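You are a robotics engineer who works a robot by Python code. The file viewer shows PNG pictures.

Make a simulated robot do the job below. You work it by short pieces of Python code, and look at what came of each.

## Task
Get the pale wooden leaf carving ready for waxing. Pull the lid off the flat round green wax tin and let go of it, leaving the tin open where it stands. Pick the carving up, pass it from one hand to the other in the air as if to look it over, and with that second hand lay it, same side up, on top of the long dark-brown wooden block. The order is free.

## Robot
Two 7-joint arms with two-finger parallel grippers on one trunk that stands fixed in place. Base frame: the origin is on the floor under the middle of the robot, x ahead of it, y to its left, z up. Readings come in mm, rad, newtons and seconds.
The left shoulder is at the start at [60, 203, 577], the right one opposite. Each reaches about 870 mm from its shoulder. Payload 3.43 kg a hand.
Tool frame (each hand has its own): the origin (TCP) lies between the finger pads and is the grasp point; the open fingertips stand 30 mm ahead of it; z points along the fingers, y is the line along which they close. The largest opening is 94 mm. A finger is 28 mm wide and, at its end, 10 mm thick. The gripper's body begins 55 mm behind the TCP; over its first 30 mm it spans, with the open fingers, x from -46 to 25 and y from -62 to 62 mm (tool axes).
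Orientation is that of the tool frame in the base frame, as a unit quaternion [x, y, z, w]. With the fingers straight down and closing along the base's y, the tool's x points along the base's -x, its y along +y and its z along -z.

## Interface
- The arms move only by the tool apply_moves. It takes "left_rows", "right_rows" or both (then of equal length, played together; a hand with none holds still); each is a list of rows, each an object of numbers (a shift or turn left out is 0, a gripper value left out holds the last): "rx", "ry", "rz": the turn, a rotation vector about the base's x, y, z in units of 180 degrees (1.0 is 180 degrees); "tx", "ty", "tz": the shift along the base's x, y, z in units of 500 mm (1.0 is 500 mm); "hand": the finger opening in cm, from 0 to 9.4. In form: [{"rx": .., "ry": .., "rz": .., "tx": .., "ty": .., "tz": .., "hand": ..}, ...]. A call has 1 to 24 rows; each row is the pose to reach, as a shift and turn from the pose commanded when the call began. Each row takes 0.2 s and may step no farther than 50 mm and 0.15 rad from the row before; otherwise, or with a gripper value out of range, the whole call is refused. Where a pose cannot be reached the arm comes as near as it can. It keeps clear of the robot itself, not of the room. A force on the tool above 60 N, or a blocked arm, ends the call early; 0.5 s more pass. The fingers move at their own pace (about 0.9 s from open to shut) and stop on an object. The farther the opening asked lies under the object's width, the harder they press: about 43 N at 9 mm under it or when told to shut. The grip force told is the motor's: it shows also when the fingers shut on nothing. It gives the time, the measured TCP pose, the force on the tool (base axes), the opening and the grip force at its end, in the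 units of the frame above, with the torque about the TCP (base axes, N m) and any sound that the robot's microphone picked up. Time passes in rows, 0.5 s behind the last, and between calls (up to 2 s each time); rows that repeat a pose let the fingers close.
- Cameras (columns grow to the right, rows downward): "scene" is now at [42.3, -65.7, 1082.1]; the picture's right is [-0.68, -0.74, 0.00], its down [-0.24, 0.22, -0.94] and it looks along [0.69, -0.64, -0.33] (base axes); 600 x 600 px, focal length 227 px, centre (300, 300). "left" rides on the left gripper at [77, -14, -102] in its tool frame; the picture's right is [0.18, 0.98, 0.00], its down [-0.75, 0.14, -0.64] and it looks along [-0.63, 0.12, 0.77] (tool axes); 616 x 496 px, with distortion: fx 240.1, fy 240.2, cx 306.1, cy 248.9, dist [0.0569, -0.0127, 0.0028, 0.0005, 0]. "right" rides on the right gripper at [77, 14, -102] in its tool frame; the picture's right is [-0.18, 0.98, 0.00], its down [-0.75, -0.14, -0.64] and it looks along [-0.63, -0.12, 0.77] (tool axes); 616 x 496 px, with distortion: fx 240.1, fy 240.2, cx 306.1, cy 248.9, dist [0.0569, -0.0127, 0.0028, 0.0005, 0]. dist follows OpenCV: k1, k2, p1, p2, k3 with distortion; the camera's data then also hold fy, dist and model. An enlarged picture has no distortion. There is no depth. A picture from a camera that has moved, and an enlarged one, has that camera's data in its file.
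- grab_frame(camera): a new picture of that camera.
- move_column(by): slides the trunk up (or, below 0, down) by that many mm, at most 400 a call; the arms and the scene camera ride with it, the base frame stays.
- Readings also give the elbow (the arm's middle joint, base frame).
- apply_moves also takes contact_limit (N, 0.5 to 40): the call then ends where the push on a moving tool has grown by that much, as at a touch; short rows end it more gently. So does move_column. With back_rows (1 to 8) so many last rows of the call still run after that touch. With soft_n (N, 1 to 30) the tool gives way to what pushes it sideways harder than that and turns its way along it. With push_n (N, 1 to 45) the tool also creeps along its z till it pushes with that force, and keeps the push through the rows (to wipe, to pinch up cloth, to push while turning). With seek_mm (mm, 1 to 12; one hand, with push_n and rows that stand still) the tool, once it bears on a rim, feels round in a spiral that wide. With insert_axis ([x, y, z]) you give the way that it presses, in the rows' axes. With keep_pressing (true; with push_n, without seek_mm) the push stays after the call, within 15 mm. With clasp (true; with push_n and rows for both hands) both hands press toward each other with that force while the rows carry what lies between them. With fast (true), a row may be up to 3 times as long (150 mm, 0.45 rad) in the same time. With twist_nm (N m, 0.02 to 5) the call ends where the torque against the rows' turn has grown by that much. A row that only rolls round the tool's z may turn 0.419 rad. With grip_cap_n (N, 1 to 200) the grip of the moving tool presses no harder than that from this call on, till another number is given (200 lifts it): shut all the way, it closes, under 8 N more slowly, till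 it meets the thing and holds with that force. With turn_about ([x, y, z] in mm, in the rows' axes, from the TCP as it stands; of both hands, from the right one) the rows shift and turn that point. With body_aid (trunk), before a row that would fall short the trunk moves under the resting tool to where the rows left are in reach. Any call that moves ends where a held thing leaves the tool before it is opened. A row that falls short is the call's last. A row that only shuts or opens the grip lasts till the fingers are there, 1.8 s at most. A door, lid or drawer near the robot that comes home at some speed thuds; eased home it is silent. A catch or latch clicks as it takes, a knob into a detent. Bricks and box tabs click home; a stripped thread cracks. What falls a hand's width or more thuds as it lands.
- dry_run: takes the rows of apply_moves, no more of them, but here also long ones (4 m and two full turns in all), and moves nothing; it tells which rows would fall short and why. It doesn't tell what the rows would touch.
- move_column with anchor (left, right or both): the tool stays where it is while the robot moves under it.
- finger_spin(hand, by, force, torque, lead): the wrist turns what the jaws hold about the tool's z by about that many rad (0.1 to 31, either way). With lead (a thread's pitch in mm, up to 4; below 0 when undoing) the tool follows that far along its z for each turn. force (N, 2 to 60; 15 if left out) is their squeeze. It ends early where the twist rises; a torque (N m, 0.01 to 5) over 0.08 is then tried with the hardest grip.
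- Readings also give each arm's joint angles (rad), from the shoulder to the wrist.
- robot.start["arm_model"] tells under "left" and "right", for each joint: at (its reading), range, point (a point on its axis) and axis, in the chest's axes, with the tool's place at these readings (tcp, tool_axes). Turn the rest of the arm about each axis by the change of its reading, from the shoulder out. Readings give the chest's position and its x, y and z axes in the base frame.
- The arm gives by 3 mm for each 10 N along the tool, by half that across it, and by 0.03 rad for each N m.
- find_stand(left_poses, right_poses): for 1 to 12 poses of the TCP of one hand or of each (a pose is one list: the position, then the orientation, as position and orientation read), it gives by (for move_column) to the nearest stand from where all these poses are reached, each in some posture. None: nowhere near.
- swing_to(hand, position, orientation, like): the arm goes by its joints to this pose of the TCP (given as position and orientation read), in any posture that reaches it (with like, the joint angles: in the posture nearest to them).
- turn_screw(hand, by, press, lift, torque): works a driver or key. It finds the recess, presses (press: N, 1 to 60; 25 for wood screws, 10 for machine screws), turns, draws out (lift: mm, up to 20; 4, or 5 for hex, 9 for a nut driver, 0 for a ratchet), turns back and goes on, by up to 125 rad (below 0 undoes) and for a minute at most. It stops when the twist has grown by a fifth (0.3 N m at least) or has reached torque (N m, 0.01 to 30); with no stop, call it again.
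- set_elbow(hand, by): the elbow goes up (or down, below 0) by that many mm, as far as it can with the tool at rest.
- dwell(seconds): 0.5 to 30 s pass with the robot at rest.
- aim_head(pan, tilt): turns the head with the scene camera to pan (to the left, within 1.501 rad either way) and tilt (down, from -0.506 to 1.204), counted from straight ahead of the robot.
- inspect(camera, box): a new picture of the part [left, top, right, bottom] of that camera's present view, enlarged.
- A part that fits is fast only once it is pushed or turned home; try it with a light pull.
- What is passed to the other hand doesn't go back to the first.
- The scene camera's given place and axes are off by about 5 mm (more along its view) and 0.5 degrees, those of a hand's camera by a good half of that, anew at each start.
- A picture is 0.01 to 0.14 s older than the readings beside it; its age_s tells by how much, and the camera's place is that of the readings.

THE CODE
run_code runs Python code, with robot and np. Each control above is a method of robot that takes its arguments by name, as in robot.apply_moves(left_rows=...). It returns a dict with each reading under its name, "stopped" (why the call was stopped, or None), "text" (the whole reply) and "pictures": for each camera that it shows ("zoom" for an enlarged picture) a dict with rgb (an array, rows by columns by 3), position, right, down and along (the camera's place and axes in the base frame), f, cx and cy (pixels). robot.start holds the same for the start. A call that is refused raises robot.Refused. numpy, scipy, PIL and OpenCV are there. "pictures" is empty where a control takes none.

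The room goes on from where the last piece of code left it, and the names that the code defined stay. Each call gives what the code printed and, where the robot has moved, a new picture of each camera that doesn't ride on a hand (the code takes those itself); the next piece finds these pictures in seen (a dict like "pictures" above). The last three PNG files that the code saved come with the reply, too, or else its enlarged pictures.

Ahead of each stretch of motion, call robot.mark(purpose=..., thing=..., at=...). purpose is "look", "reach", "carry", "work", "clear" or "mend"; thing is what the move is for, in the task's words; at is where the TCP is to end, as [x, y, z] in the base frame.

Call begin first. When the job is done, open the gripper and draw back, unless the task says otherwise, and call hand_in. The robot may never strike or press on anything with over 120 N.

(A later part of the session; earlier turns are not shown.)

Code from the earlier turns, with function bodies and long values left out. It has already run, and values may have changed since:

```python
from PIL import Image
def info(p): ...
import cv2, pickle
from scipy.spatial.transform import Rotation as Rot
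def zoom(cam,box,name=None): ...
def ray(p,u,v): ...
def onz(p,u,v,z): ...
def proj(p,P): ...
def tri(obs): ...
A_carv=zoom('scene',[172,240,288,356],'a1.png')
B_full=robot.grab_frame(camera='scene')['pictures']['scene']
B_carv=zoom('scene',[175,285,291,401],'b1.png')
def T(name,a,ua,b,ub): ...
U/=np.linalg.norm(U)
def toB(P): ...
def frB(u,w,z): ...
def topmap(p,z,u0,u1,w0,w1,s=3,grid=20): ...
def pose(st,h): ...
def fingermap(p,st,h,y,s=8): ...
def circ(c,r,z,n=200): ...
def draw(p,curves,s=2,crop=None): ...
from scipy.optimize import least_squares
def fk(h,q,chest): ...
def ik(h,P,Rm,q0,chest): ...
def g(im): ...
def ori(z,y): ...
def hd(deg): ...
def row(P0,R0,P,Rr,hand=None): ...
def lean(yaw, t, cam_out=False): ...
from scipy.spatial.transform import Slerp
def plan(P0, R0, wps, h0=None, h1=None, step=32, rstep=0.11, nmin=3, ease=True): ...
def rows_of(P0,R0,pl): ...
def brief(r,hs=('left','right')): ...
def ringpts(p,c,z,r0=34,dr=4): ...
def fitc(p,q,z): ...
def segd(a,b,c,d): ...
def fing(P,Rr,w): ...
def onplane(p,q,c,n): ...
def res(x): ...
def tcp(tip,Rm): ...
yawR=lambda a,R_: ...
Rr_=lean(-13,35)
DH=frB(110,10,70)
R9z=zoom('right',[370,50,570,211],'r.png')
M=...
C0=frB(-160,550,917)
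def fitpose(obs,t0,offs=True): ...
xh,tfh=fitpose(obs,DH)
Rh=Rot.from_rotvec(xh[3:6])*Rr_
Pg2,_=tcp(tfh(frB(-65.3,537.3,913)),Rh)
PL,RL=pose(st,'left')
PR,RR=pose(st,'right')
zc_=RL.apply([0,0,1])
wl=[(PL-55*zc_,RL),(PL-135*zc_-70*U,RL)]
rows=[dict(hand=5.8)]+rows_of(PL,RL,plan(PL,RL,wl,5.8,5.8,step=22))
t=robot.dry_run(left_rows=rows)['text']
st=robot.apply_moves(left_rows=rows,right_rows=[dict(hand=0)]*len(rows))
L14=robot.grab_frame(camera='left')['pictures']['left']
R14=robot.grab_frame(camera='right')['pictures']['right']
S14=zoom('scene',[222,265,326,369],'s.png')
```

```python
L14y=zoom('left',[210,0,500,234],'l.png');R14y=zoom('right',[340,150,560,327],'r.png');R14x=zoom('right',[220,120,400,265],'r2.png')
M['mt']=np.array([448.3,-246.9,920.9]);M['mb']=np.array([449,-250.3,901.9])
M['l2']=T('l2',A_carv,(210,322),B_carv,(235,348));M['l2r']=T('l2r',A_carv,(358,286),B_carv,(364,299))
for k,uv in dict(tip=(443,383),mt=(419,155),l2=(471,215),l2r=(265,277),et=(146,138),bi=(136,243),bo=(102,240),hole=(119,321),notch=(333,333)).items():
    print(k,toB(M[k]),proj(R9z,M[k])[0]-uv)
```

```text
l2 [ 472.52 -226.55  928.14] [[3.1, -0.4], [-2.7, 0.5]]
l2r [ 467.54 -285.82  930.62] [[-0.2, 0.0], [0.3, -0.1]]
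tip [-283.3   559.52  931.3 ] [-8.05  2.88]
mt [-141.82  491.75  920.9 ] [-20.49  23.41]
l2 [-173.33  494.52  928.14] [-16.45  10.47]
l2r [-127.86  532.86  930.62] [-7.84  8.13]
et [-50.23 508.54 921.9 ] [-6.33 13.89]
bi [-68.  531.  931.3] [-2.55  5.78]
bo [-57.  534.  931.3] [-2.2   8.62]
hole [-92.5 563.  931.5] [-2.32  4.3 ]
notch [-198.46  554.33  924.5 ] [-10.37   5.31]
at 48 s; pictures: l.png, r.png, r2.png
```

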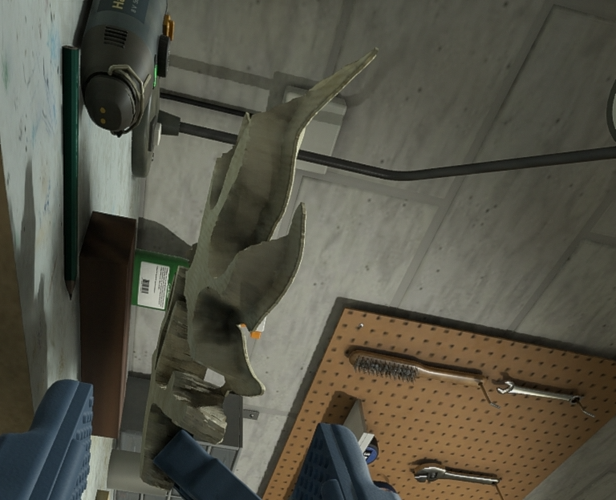

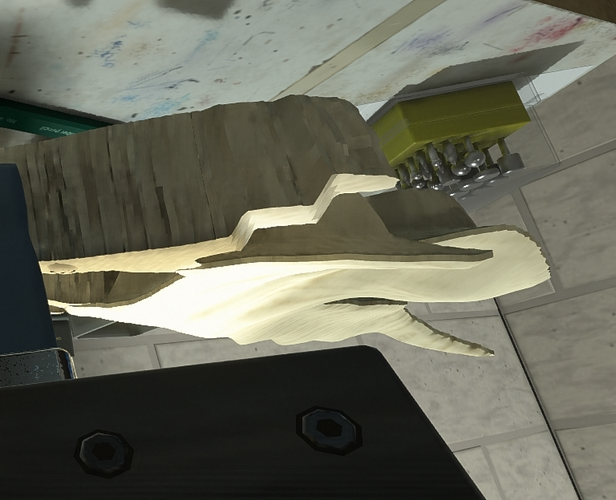

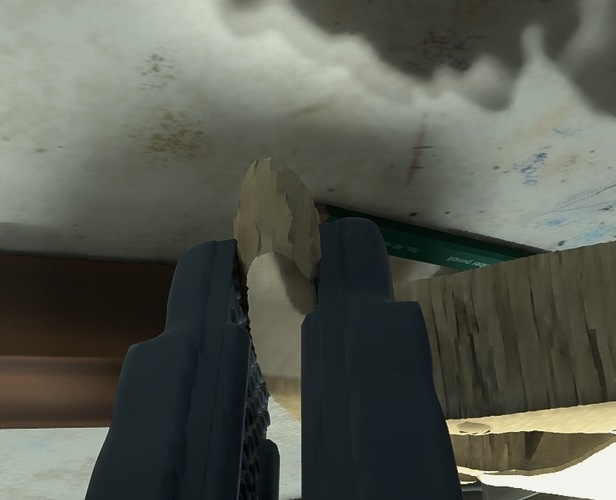

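```python
PL,RL=pose(st,'left');PR,RR=pose(st,'right')
def fitpose2(obs,t0):
    def tf(x,P): return Rot.from_rotvec(x[3:6]).apply(P-C0)+C0+x[:3]
    def res(x):
        out=[]
        for p,k,uv,ci in obs:
            o,d=ray(p,*uv);v=tf(x,M[k])+(x[3+3*ci:6+3*ci] if ci else 0)-o;out+=list(v-d*(v@d))
        return np.r_[out,x[6:]*0.3]
    s=least_squares(res,np.r_[t0,np.zeros(9)],loss='soft_l1')
    print('t',toB(s.x[:3]),'rot deg (about u,w,z)',np.degrees(toB(s.x[3:6])),'cam off',toB(s.x[6:9]),toB(s.x[9:]),'res',np.linalg.norm(s.fun[:-6].reshape(-1,3),axis=1))
    return s.x,(lambda P:tf(s.x,P))
obs=[(S14,'tip',(25,173),0),(S14,'tip2',(115,242),0),(S14,'notch',(235,231),0),(S14,'hole',(500,257),0),(S14,'knob',(516,251),0),(S14,'mt',(371,308),0),(S14,'mb',(368,359),0),(S14,'l2',(290,269),0),(S14,'l2r',(417,260),0),
(R14y,'tip',(495,353),1),(R14y,'mt',(399,180),1),(R14y,'l2',(493,256),1),(R14y,'l2r',(182,270),1),(R14y,'tip2',(550,277),1),(R14y,'notch',(325,303),1),(R14x,'et',(268,254),1),
(L14y,'tip',(377,48),2),(L14y,'tip2',(303,203),2),(L14y,'l2',(262,393),2)]
x2,tf2=fitpose2(obs,DH)
Rcar=Rot.from_rotvec(x2[3:6])
inv=lambda P:Rcar.inv().apply(P-C0-x2[:3])+C0
print('finger corners in carving frame',toB(inv(PR+RR.apply([[14,6,30],[14,16,28],[14,-6,30],[14,-16,28],[-14,6,30]]))))
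Rp=Rcar.inv()*RR;print('tool z at place',toB(Rp.apply([0,0,1])),'y',toB(Rp.apply([0,1,0])))
DP=frB(81+157,702-547,34.3)
Pp=inv(PR)+DP;print(toB(Pp),Pp)
print('cam',toB(Pp+Rp.apply([77,14,-102])))
print(robot.dry_run(right_rows=[row(PR,RR,Pp+[0,0,25],Rp),row(PR,RR,Pp-[0,0,5],Rp),row(PR,RR,Pp-Rp.apply([0,0,60]),Rp)])['text'])
```

```text
t [109.8    0.81  84.65] rot deg (about u,w,z) [-8.96 10.84  3.57] cam off [ 3.65 -4.45 -1.  ] [-4.87 -5.21 -4.7 ] res [0.33 0.76 0.14 0.57 1.06 0.52 0.61 1.03 0.58 1.25 1.1  1.09 0.61 3.34
 1.04 0.55 0.14 2.09 4.45]
finger corners in carving frame [[-60.93 529.95 904.36]
 [-69.27 524.1  904.2 ]
 [-50.54 535.58 906.47]
 [-41.57 539.09 909.82]
 [-74.24 548.49 920.59]]
tool z at place [-0.16  0.59 -0.8 ] y [-0.87 -0.47 -0.18]
[180.27 679.48 971.71] [ 353.72 -607.51  971.71]
cam [ 220.62  562.27 1005.82]
every row is in reach
at 48 s; pictures: scene
```

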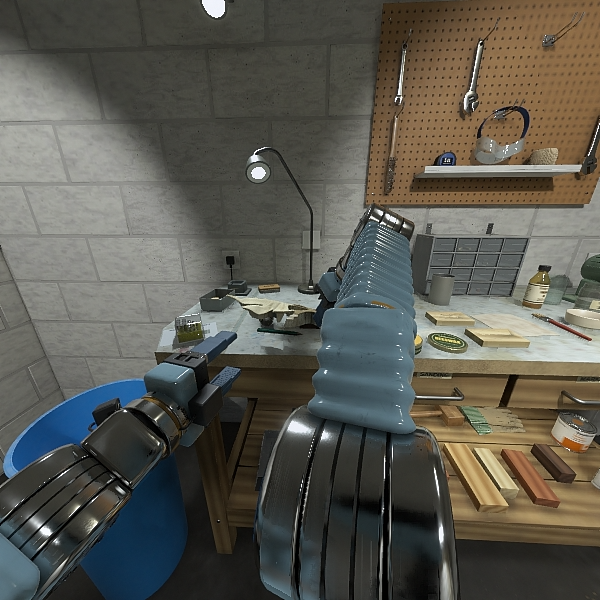

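```python
DP=frB(81+158,702-549,34.5);Pp=inv(PR)+DP
sr=Slerp([0,1],Rot.concatenate([RR,Rp]))
mid=PR+(Pp-PR)*0.85;mid[2]=Pp[2]+27
wr=[(mid,sr(0.95)),(Pp+[0,0,8],Rp)]
rows=rows_of(PR,RR,plan(PR,RR,wr,0,0,step=18))
t=robot.dry_run(right_rows=rows)['text'];print(len(rows),t);assert 'every row' in t
robot.mark(purpose='carry',thing='pale wooden leaf carving, onto the long dark-brown block',at=Pp.tolist())
st=robot.apply_moves(right_rows=rows);brief(st,['right']);print(Pp,Rp.as_quat())
R15=robot.grab_frame(camera='right')['pictures']['right']
R15y=zoom('right',[270,110,560,344],'r.png')
S15=zoom('scene',[278,265,378,365],'s.png');L15=zoom('left',[225,85,385,214],'l.png')
```

```text
11 every row is in reach
t 50.7 stopped None
right [350.1, -605.0, 980.1] B [181.05 675.14 980.1 ] [0.11, 0.941, -0.126, 0.295] F [-0.5, -0.4, -0.3] M [-0.07, 0.09, -0.02] w 11.7 42.9 q [1.836, -0.211, 0.777, 1.148, 0.307, 1.274, -0.831] el [97.8, -284.2, 1023.4]
right joints allow a turn about the tool's z of: [4.014, -2.269]
chest position: [1.7, -1.4, 690.3]
[ 351.6  -606.81  971.91] [ 0.11  0.94 -0.13  0.29]
at 51 s; pictures: scene, r.png, s.png, l.png
```

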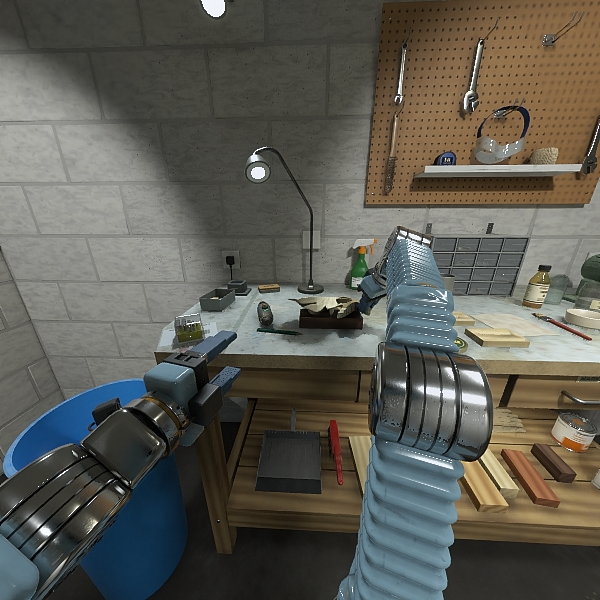

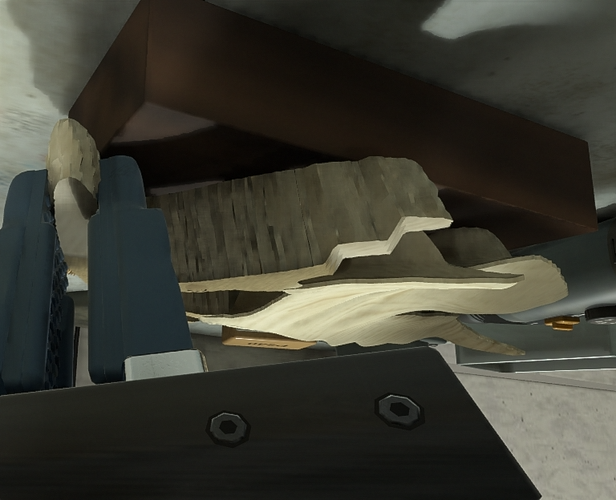

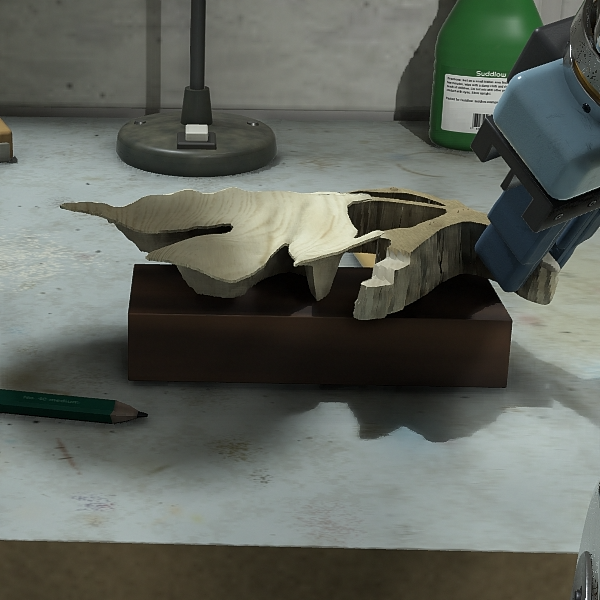

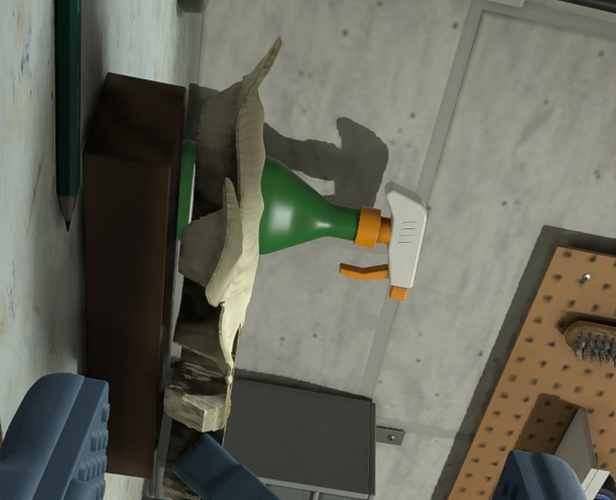

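```python
PR,RR=pose(st,'right')
obs=[(S15,'tip',(60,207),0),(S15,'tip2',(147,253),0),(S15,'notch',(233,227),0),(S15,'hole',(446,211),0),(S15,'knob',(462,203),0),(S15,'mt',(359,284),0),(S15,'mb',(360,320),0),(S15,'l2',(294,266),0),(S15,'l2r',(384,233),0),
(R15y,'tip',(526,354),1),(R15y,'mt',(453,222),1),(R15y,'l2',(523,279),1),(R15y,'l2r',(284,292),1),(R15y,'tip2',(567,296),1),(R15y,'notch',(394,315),1),
(L15,'tip',(281,37),2),(L15,'tip2',(227,177),2)]
x3,tf3=fitpose2(obs,DP)
print(toB(tf3(C0)))
```

```text
t [239.02 153.49  42.48] rot deg (about u,w,z) [-0.08  0.4  -0.53] cam off [ 3.94 -4.45 -1.09] [-0.98  0.67 -3.08] res [0.75 1.97 0.63 1.01 1.33 1.07 1.12 1.37 0.48 0.31 0.98 1.08 0.56 3.77
 0.9  0.69 1.16]
[ 79.02 703.49 959.48]
at 51 s; pictures: none, as the robot has not moved
```

```python
robot.mark(purpose='carry',thing='pale wooden leaf carving, onto the long dark-brown block',at=(PR-[0,0,8.5]).tolist())
st=robot.apply_moves(right_rows=[dict(tz=-z/500,hand=0) for z in (3.5,6,8,9.5,11)],contact_limit=3);brief(st,['right'])
S16=zoom('scene',[278,265,378,365],'s.png');L16=zoom('left',[225,85,385,214],'l.png');R16y=zoom('right',[270,110,560,344],'r.png')
```

```text
t 52.1 stopped stopped in row 5 (right hand): the force on the tool changed by as much as was asked; the commanded pose now lies on the row's line, as far along as the tool got
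right [351.6, -605.3, 973.8] B [180.2  676.42 973.8 ] [0.11, 0.941, -0.124, 0.295] F [0.2, 0.5, 1.7] M [0.02, 0.04, 0.01] w 11.7 43.6 q [1.826, -0.216, 0.761, 1.18, 0.318, 1.251, -0.841] el [94.5, -282.9, 1026.0]
right joints allow a turn about the tool's z of: [4.014, -2.269]
chest position: [1.6, -1.3, 690.3]
stopped in row 5 (right hand): the force on the tool changed by as much as was asked; the commanded pose now lies on the row's line, as far along as the tool got
at 52 s; pictures: scene, s.png, l.png, r.png
```

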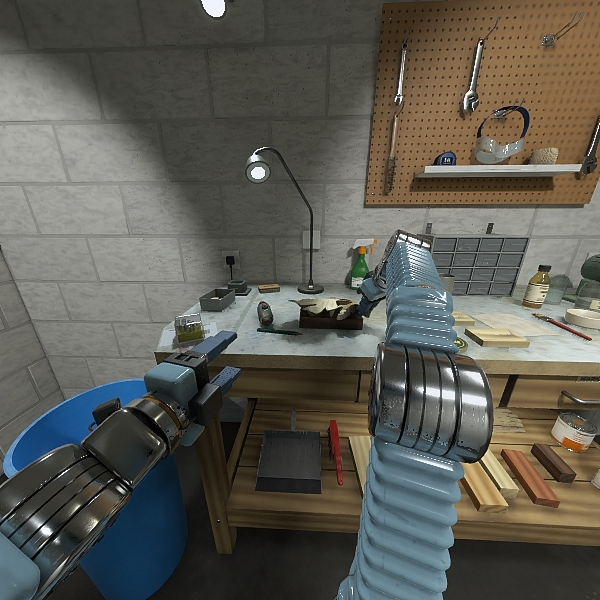

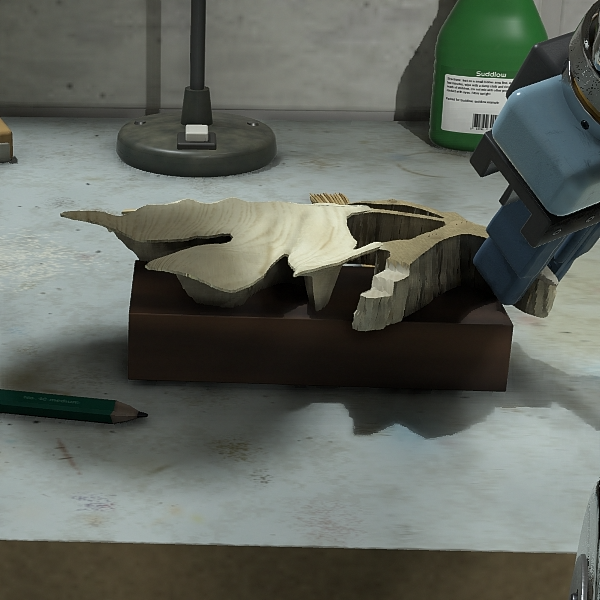

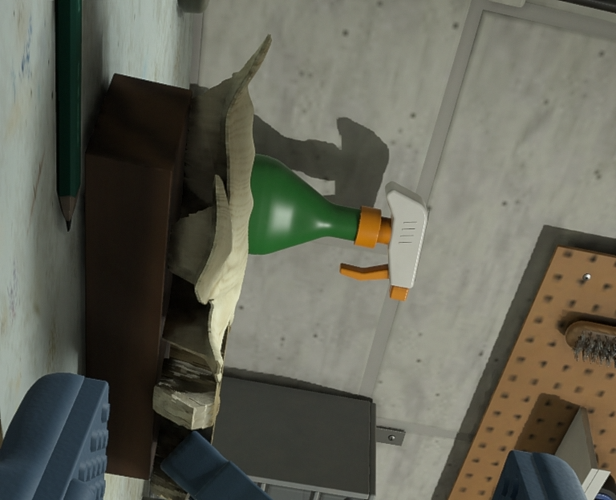

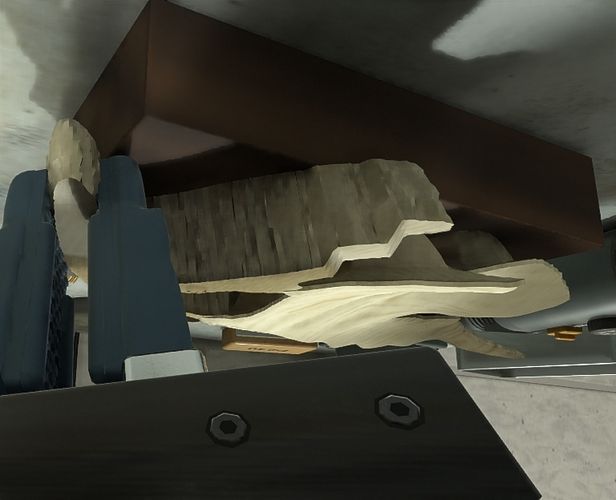

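```python
PR,RR=pose(st,'right');zr=RR.apply([0,0,1])
wr=[(PR-55*zr,RR),(frB(205,540,1060),RR)]
rows=[dict(hand=3.2)]+rows_of(PR,RR,plan(PR,RR,wr,3.2,3.2,step=21))
t=robot.dry_run(right_rows=rows)['text'];print(len(rows),t);assert 'every row' in t
robot.mark(purpose='clear',thing='pale wooden leaf carving',at=wr[-1][0].tolist())
st=robot.apply_moves(right_rows=rows);brief(st)
S17=zoom('scene',[278,265,378,365],'s.png');L17=zoom('left',[225,85,385,214],'l.png')
R17=robot.grab_frame(camera='right')['pictures']['right'];Image.fromarray(R17['rgb']).save('r.png')
```

```text
10 every row is in reach
t 54.8 stopped None
left [347.8, -179.2, 986.0] B [-118.77  372.79  986.  ] [0.682, 0.184, 0.184, 0.683] F [0.3, 0.6, -0.9] M [0.02, 0.01, 0.0] w 58.6 0.0 q [-2.26, 0.225, -1.388, 2.061, -0.648, -0.33, -0.956] el [33.4, 236.1, 1034.5]
right [235.7, -526.5, 1058.6] B [ 206.27  538.71 1058.6 ] [0.111, 0.941, -0.124, 0.295] F [-0.5, -0.2, 0.3] M [0.01, 0.0, 0.0] w 31.9 0.1 q [1.677, -0.438, 0.239, 1.141, 0.557, 1.621, -1.025] el [79.9, -210.2, 1037.6]
right joints allow a turn about the tool's z of: [4.189, -2.269]
chest position: [1.5, -1.1, 690.6]
at 55 s; pictures: scene, s.png, l.png, r.png
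```

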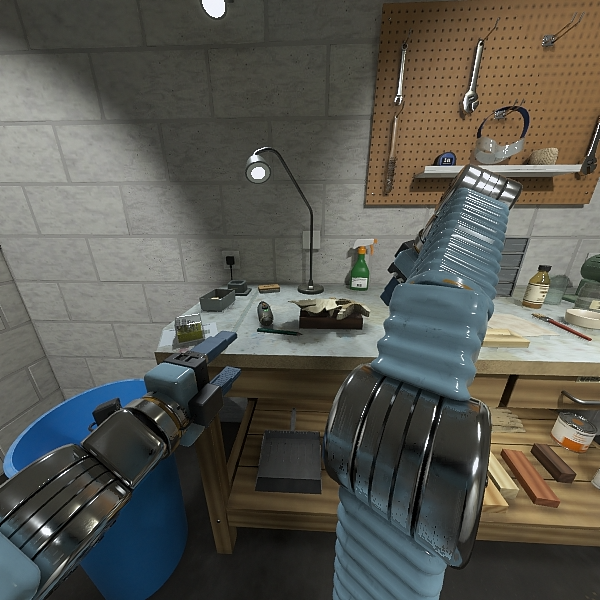

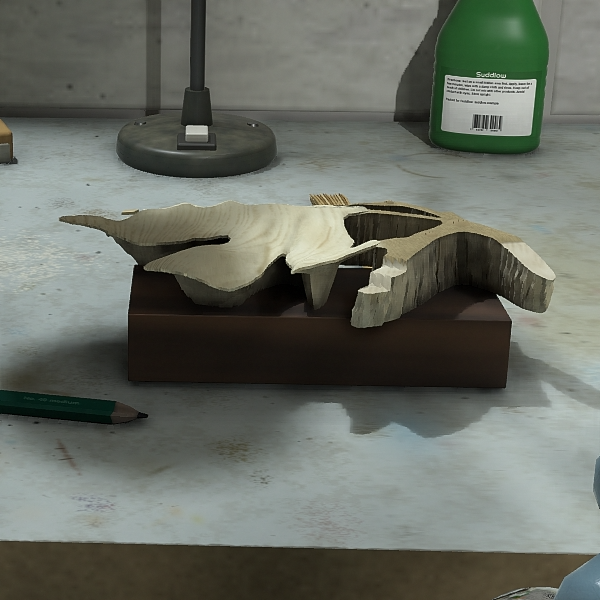

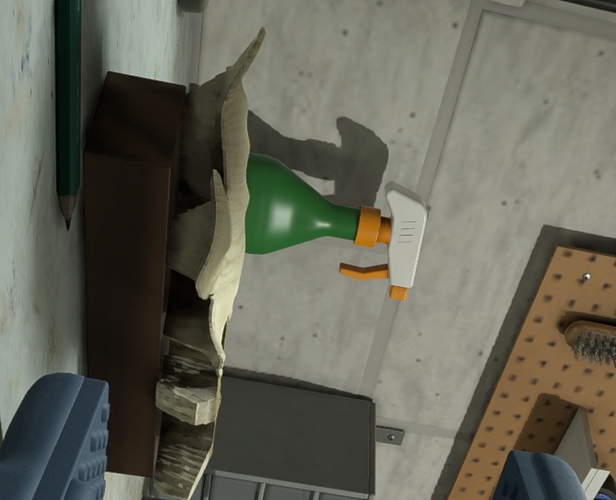

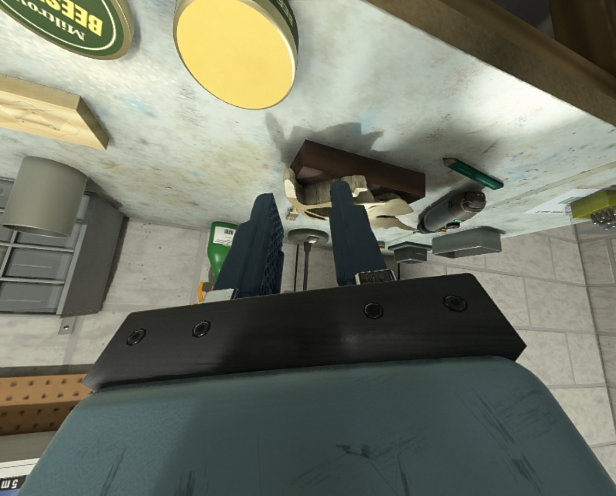

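```python
c,e=fitc(R17,np.array([(174,28),(185,66),(215,97),(255,109),(287,96),(297,70),(284,32)],float),930)
print(toB([c[0],c[1],930]),c[2],e,'start (250.8,575.9) in this camera')
a=cv2.resize(B_full['rgb'][230:380,150:390],None,fx=4,fy=4);b=cv2.resize(seen['scene']['rgb'][230:380,150:390],None,fx=4,fy=4)
Image.fromarray(np.vstack([a,b])).save('cmp.png')
```

```text
[252.32 572.01 930.  ] 39.78144753536878 0.13497780309661067 start (250.8,575.9) in this camera
at 55 s; pictures: cmp.png
```

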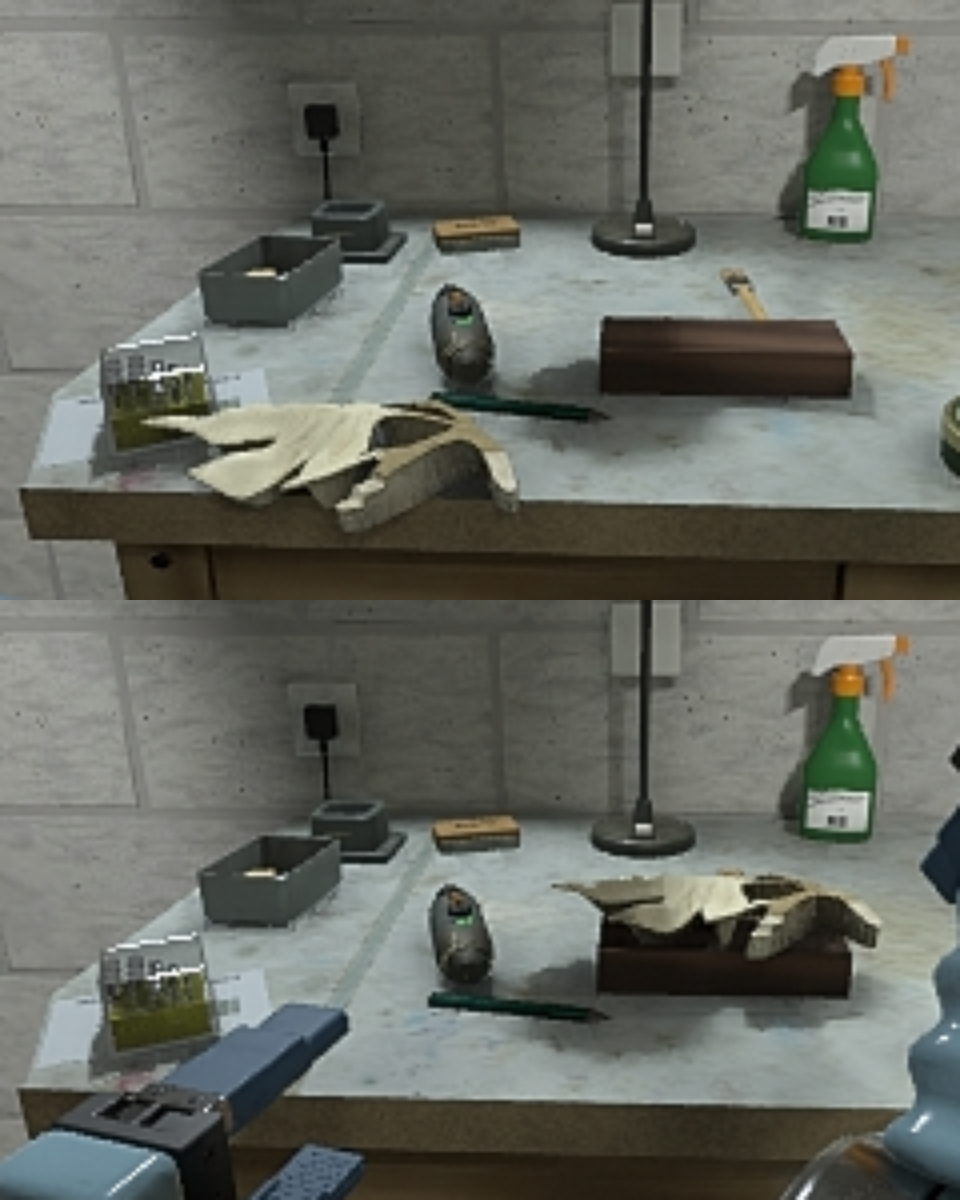

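Request:
hand_in()

```text
Handed in.
```

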